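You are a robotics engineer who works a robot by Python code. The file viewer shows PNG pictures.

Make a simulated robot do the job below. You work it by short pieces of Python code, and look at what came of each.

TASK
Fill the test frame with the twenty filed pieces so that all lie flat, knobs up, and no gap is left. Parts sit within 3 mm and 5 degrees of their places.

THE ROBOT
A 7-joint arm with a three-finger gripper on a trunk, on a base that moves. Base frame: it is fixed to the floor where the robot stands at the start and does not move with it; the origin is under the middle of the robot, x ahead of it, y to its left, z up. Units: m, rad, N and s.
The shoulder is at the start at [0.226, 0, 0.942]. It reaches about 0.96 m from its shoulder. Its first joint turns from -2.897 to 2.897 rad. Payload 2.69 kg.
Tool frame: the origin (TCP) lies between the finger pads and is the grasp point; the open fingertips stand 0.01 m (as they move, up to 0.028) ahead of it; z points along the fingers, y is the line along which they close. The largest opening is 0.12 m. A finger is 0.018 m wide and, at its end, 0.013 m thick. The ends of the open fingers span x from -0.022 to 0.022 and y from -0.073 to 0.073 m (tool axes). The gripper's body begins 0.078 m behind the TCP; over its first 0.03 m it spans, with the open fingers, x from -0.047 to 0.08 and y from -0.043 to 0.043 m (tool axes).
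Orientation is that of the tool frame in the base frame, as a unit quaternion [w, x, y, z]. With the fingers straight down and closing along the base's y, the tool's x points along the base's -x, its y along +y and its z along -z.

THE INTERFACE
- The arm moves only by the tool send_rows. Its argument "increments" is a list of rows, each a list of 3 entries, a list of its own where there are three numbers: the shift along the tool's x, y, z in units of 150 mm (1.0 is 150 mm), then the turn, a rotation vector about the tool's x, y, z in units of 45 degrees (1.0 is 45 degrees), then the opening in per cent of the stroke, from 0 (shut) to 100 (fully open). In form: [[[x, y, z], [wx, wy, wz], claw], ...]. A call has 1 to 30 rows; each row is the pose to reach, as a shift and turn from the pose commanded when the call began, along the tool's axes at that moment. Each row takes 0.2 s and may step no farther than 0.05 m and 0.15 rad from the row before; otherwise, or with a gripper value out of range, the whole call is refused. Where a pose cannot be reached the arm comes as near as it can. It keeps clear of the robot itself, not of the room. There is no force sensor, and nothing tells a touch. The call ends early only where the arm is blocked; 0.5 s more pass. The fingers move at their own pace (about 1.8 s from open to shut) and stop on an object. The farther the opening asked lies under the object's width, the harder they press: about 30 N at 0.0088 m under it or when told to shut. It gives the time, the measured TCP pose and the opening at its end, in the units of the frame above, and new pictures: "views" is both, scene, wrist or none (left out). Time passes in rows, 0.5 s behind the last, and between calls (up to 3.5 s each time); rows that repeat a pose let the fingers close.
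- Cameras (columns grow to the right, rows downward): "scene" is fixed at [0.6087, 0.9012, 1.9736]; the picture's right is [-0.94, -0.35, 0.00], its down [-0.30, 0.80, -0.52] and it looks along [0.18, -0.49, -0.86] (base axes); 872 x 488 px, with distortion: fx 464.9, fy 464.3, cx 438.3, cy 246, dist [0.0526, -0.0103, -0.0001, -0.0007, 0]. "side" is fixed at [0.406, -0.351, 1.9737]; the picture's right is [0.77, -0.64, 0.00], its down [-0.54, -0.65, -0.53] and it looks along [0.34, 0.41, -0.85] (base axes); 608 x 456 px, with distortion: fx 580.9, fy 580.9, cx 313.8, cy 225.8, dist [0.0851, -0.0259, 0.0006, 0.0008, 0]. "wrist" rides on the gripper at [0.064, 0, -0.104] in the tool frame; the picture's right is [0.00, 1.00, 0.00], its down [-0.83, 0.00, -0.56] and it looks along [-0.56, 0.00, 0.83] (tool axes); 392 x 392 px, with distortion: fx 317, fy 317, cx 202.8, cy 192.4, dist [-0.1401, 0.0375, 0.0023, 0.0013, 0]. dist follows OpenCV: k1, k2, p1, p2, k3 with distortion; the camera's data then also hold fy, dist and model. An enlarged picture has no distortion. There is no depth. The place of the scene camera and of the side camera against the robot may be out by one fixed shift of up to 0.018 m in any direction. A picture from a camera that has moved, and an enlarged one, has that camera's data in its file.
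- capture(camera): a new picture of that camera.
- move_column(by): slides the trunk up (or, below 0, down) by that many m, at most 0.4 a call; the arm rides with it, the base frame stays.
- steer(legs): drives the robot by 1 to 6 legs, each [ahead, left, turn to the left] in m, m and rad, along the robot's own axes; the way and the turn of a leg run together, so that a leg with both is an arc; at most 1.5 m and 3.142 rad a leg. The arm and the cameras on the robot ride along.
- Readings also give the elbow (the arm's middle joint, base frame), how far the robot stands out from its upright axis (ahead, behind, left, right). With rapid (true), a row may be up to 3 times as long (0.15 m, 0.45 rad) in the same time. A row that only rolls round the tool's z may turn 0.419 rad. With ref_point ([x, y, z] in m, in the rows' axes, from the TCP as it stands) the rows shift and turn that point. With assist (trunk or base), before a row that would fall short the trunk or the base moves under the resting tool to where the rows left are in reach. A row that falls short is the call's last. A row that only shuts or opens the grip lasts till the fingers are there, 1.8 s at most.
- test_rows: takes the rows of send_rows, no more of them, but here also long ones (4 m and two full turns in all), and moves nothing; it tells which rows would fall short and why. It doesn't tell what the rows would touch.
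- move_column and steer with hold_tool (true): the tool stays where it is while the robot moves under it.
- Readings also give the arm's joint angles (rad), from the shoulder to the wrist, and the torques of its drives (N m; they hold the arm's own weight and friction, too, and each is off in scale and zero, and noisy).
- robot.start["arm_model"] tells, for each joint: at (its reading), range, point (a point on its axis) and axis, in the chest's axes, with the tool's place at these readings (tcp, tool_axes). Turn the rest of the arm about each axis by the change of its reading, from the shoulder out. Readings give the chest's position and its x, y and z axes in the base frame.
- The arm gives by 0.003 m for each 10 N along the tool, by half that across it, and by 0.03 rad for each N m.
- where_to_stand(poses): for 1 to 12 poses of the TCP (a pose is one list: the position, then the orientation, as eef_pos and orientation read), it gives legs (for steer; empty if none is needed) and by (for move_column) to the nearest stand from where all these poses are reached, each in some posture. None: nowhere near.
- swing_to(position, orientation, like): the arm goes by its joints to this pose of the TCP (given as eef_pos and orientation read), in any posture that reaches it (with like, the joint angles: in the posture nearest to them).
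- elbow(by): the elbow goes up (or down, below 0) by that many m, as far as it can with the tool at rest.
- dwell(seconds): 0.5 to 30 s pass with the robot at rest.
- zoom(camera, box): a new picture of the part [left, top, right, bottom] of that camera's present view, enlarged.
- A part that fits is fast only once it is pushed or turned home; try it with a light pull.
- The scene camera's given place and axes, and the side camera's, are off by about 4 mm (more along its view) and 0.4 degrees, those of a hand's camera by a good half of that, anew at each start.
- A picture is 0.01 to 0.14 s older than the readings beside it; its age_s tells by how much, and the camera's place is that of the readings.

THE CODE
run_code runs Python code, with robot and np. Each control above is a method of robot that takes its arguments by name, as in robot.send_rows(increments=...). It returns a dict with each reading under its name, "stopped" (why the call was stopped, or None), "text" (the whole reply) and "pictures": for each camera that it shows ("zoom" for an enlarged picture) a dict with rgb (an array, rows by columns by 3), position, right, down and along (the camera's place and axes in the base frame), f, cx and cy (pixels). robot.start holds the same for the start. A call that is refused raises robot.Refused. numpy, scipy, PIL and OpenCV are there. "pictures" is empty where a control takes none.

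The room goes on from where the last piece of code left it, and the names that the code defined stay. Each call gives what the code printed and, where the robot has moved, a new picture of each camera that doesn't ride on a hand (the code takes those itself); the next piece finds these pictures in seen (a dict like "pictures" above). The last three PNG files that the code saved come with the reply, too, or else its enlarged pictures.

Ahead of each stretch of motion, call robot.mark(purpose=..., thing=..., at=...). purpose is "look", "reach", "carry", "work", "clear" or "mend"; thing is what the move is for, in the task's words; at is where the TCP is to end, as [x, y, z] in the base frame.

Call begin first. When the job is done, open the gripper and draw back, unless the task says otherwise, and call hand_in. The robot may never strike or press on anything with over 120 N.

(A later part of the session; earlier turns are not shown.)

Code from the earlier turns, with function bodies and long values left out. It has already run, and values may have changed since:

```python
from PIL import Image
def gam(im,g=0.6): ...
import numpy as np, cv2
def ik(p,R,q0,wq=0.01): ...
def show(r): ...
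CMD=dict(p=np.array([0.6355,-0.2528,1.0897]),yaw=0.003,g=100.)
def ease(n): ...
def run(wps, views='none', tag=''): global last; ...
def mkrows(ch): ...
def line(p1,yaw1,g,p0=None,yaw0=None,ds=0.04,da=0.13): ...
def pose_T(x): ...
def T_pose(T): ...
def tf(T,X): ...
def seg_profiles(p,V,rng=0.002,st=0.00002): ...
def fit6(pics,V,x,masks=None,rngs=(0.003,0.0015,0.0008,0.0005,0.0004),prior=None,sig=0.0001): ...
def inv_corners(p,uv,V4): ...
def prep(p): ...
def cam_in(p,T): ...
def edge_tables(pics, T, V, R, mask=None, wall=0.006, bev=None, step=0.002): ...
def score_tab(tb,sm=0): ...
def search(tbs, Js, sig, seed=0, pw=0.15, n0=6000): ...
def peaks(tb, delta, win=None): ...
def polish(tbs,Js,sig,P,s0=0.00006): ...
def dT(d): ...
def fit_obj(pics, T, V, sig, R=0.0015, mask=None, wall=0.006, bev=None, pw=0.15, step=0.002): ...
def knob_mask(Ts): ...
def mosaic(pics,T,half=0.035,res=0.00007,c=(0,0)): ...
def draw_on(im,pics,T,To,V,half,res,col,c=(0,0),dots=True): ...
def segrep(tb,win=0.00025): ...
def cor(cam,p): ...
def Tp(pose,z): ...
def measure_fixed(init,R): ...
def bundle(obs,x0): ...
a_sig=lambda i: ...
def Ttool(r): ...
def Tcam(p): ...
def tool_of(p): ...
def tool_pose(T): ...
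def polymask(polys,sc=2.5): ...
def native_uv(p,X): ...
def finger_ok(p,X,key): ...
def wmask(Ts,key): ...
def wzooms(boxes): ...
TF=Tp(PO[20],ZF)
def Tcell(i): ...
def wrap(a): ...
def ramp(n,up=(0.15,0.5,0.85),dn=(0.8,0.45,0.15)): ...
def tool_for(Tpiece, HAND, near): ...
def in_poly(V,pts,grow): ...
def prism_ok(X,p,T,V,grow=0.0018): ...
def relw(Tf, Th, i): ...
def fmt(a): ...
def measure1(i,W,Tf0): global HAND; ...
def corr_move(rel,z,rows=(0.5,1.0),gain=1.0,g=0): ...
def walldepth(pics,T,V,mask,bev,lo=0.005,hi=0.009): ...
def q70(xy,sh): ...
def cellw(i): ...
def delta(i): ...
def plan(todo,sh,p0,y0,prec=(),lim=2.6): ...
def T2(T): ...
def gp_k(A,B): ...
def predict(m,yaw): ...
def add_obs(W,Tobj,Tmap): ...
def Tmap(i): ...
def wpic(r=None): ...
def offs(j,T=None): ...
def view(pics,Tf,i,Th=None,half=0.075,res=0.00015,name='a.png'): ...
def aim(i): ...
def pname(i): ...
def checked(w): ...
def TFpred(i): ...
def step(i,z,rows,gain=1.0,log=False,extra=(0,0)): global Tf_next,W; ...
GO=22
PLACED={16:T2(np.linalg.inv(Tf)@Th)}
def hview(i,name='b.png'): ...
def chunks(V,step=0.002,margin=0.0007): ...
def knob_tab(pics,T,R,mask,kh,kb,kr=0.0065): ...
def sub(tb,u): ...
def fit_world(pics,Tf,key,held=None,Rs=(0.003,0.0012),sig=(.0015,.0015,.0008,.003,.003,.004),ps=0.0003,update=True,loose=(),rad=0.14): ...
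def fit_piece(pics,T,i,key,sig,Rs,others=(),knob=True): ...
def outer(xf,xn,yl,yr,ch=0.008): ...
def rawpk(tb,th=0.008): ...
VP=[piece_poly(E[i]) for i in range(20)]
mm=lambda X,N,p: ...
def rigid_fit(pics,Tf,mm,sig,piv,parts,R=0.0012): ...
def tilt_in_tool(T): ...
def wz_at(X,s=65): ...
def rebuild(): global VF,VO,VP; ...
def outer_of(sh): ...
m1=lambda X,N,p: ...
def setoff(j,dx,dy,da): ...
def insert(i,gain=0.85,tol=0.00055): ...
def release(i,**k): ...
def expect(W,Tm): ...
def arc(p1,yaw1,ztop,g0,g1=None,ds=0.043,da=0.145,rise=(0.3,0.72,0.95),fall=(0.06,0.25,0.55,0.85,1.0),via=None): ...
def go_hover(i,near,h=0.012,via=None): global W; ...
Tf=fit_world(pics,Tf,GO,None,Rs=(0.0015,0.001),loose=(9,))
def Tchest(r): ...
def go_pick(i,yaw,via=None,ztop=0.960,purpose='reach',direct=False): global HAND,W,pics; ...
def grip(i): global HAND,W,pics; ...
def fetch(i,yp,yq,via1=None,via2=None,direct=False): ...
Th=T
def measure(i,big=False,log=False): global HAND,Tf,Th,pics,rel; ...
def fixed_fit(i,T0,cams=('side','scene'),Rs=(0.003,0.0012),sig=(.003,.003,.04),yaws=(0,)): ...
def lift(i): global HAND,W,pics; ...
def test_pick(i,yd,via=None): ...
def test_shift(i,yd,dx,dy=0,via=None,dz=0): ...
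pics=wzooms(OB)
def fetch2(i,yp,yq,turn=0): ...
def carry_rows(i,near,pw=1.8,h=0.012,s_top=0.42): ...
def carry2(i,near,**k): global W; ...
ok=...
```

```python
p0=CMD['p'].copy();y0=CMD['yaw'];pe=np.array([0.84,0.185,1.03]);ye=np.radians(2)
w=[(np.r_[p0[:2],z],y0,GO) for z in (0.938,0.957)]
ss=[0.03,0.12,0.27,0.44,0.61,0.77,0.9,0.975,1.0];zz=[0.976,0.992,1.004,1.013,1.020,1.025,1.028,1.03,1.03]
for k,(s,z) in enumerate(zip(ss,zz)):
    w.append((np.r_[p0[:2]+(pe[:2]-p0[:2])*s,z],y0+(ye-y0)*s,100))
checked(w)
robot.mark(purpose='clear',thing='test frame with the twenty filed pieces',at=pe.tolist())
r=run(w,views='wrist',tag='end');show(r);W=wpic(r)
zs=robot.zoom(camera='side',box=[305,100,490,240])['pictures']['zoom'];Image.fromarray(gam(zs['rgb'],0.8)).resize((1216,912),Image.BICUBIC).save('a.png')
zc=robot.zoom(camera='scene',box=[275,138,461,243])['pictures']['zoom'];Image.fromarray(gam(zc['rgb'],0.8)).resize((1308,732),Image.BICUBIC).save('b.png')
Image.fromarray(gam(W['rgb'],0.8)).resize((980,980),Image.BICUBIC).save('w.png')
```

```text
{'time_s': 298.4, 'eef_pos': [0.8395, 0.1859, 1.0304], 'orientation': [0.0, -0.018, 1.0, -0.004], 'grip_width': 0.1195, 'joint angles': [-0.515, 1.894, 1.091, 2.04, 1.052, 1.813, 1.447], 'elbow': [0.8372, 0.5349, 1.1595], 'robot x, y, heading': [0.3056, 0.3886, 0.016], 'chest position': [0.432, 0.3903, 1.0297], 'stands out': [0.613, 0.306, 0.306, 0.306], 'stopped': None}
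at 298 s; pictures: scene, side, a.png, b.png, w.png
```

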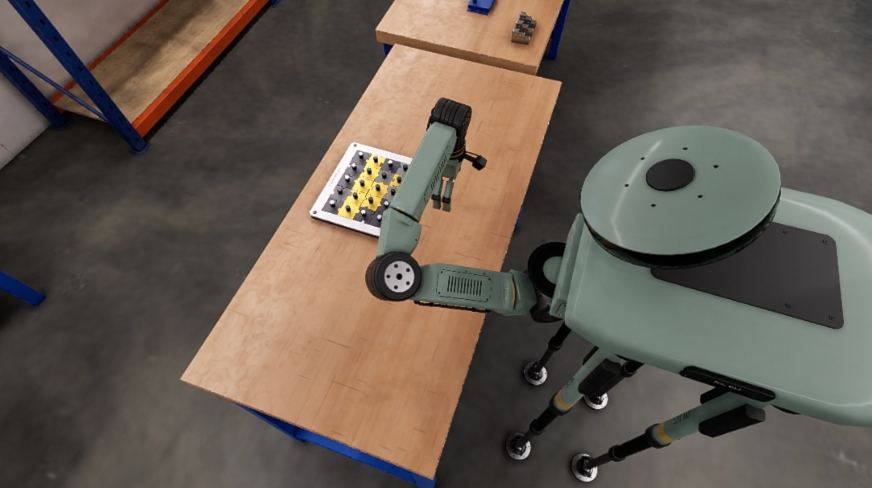

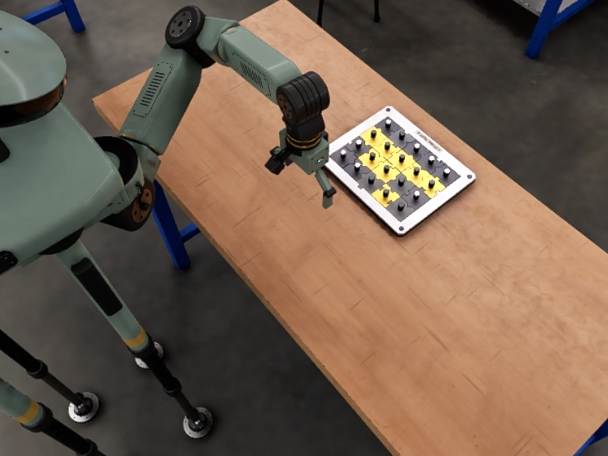

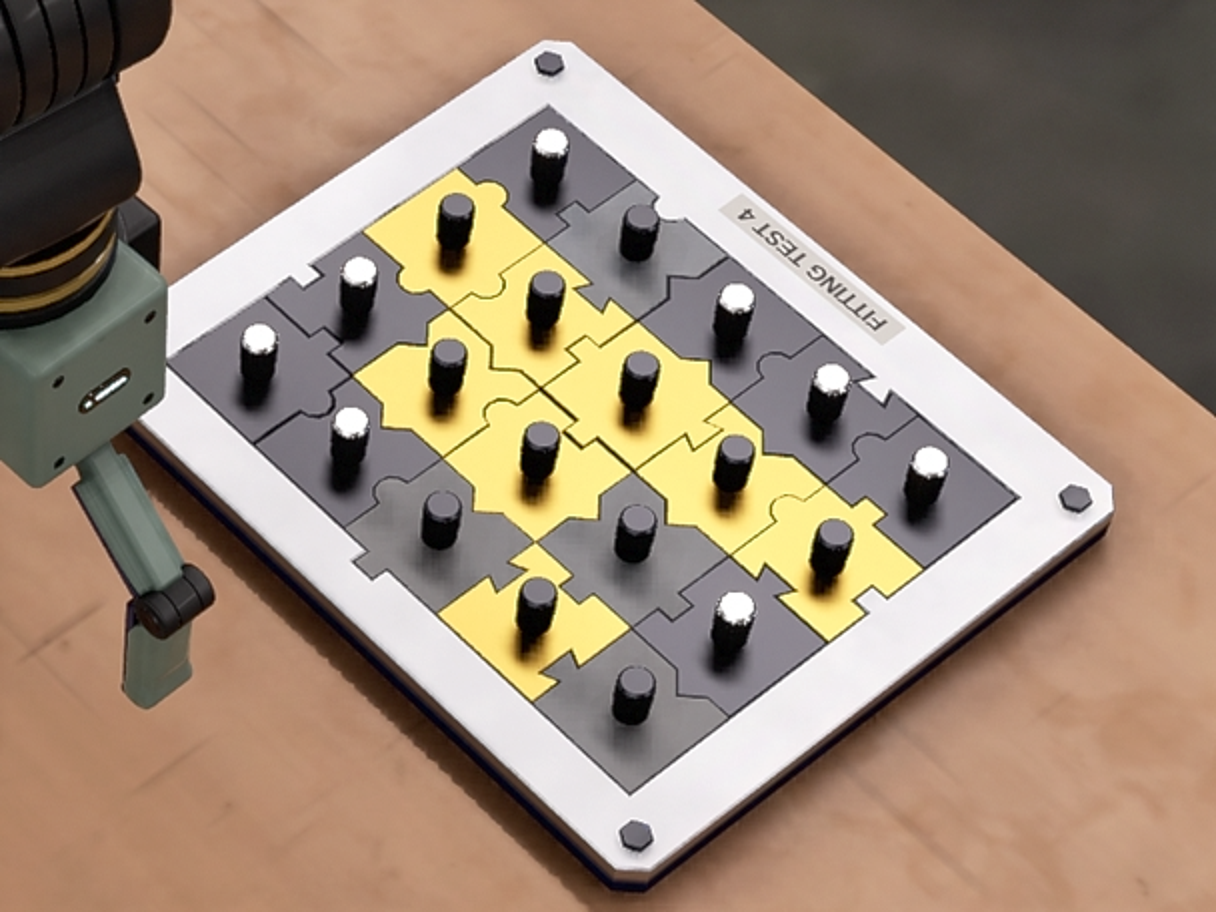

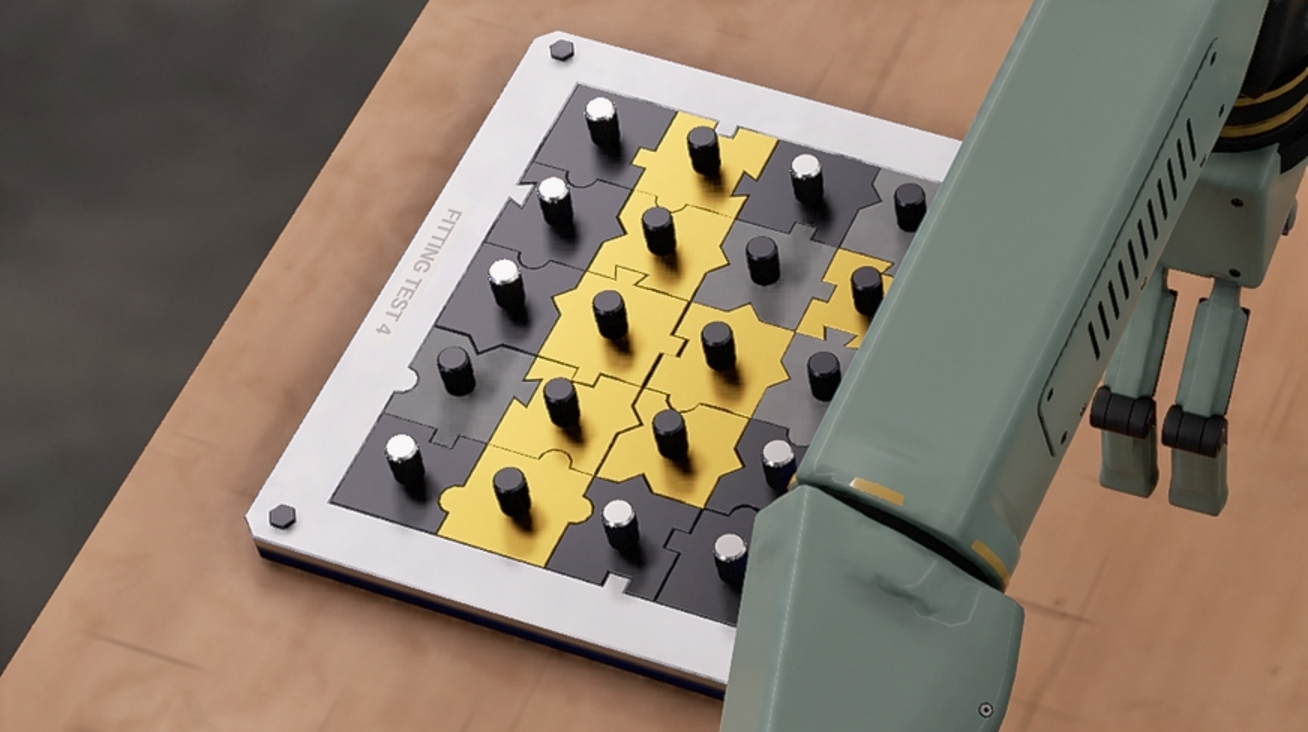

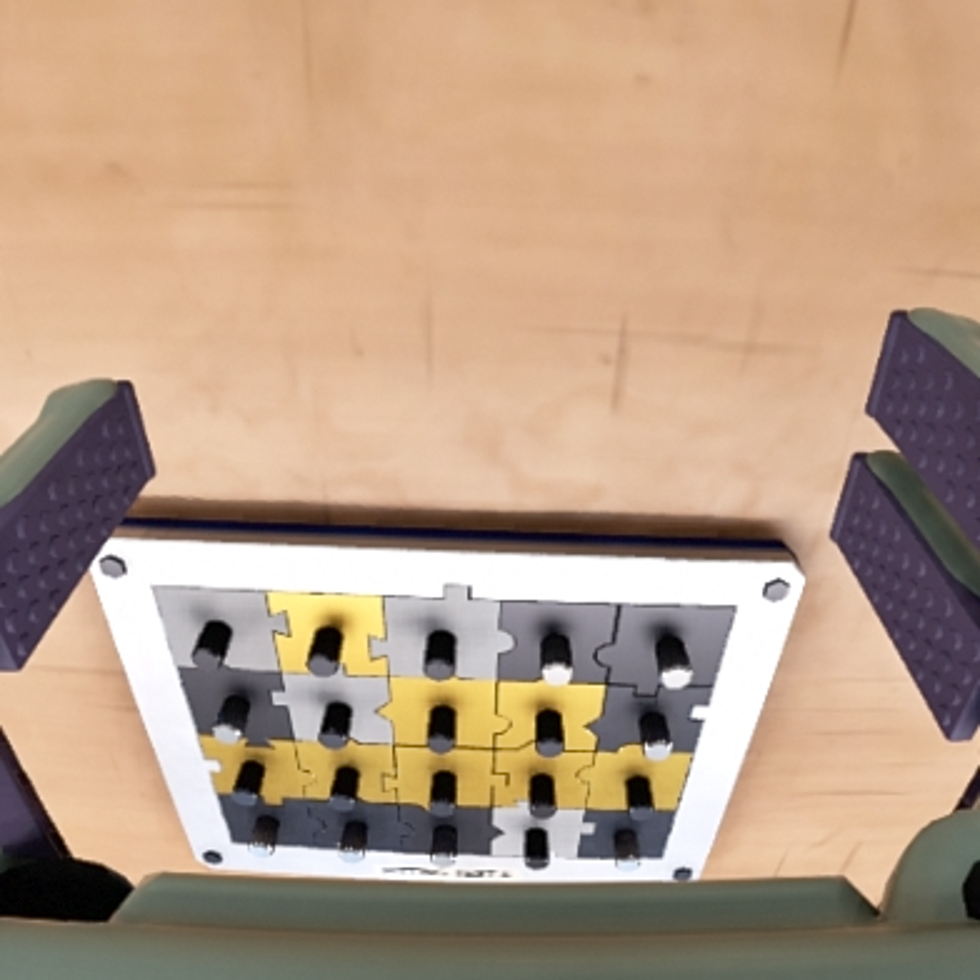

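```python
ims=[robot.zoom(camera='wrist',box=b)['pictures']['zoom']['rgb'] for b in ([45,215,185,355],[170,215,310,355])]
Image.fromarray(np.hstack([np.array(Image.fromarray(gam(im,0.9)).resize((900,900),Image.BICUBIC)) for im in ims])[::-1,::-1]).save('a.png')
O=np.array([offs(j) for j in range(20)]);print(len(PLACED),O.tolist())
print('max offset mm',np.linalg.norm(O[:,:2],axis=1).max(),'max turn deg',np.abs(O[:,2]).max())
zs=cor('side',robot.zoom(camera='side',box=[310,102,482,234])['pictures']['zoom'])
im=gam(mosaic([zs],TF,0.135,0.00025),0.8)
for j in range(20): draw_on(im,[zs],TF,TF@Tcell(j),VP[j],0.135,0.00025,(255,0,0))
Image.fromarray(im).save('b.png')
```

```text
20 [[-0.22, -0.61, -0.1], [-0.5, -0.17, -0.3], [-0.19, -0.38, -0.3], [0.61, -0.34, -0.6], [-0.37, -0.17, -0.8], [0.38, -0.46, -0.2], [-0.15, -0.26, -0.0], [-0.33, -0.36, 0.0], [0.31, 0.24, 0.2], [-0.34, -0.1, 0.3], [-0.11, -0.07, 0.2], [-0.71, -0.3, 0.0], [0.33, 0.05, 1.1], [0.01, -0.15, 0.4], [0.5, 0.1, 0.2], [0.33, -0.07, -0.0], [-0.17, 0.16, -0.2], [0.39, -0.06, -0.1], [-0.12, -0.1, -0.6], [0.05, -0.24, -1.0]]
max offset mm 0.7707788269017254 max turn deg 1.1
at 298 s; pictures: a.png, b.png
```

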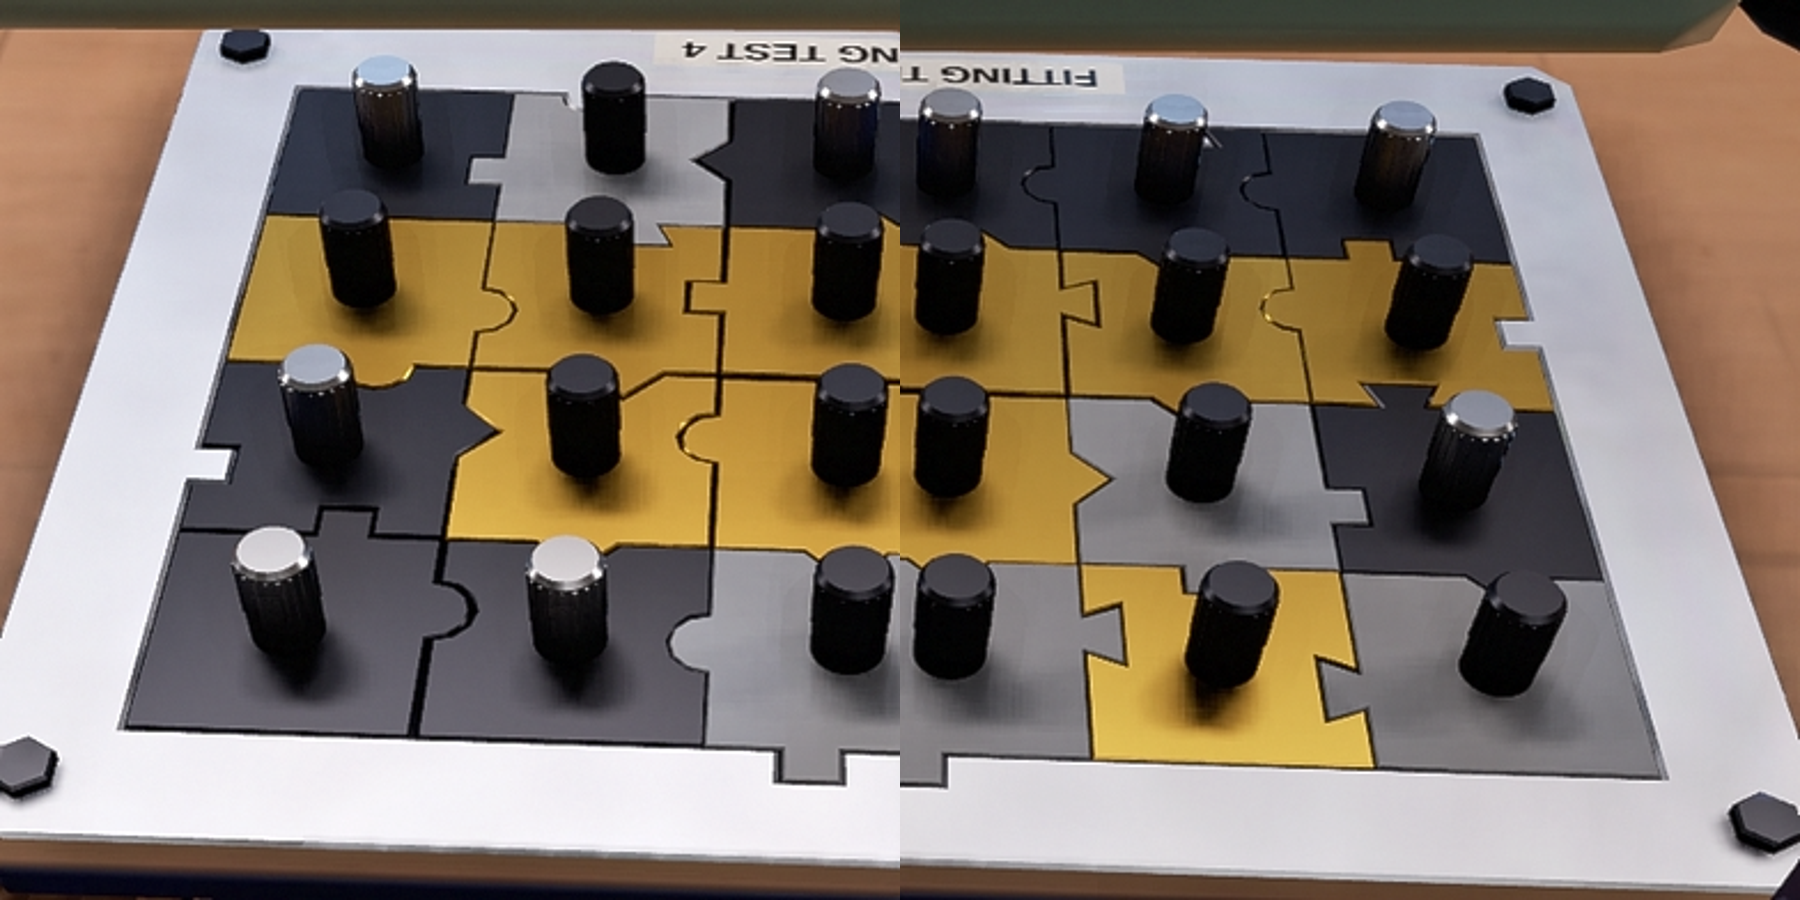

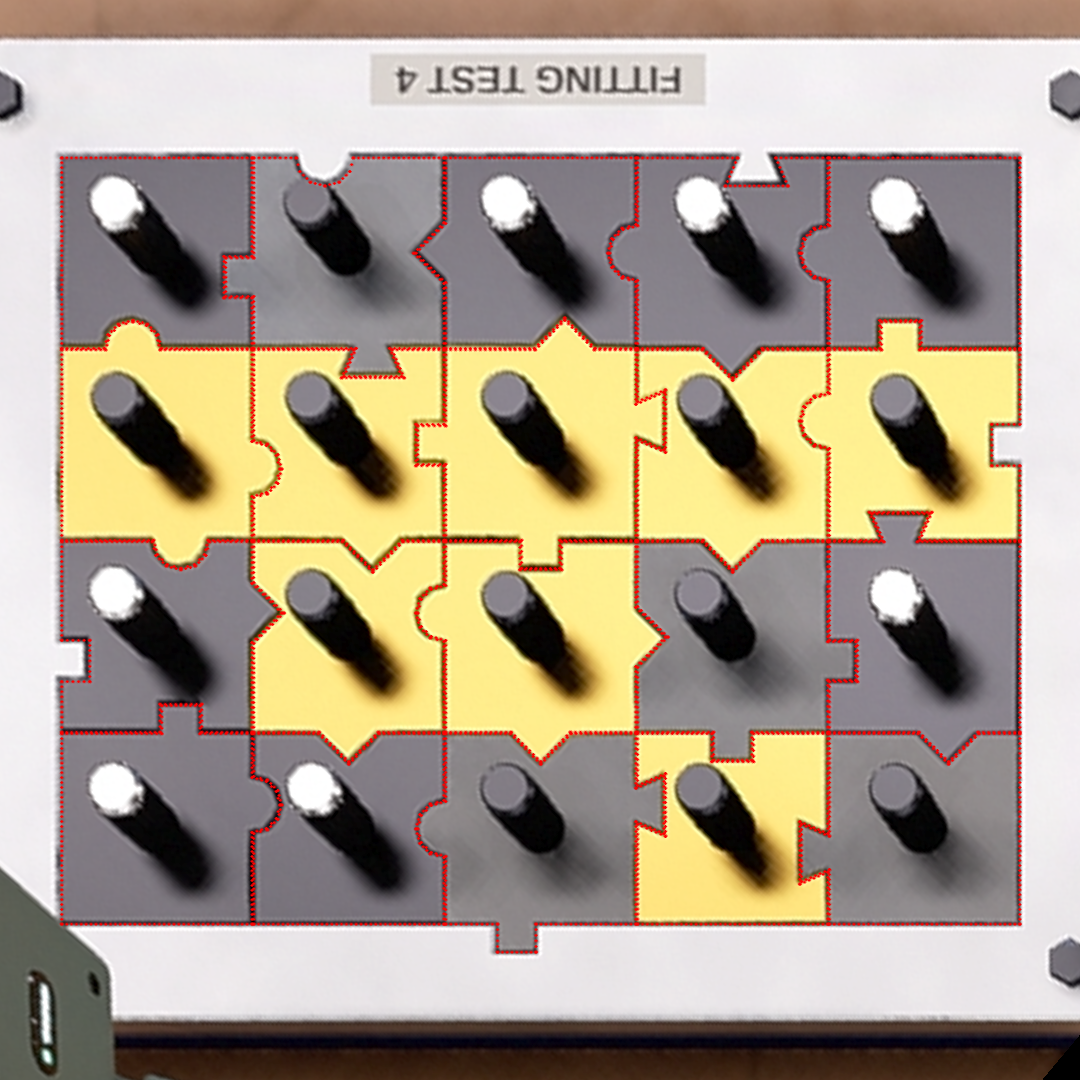

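Request:
hand_in()

```text
Handed in.
```

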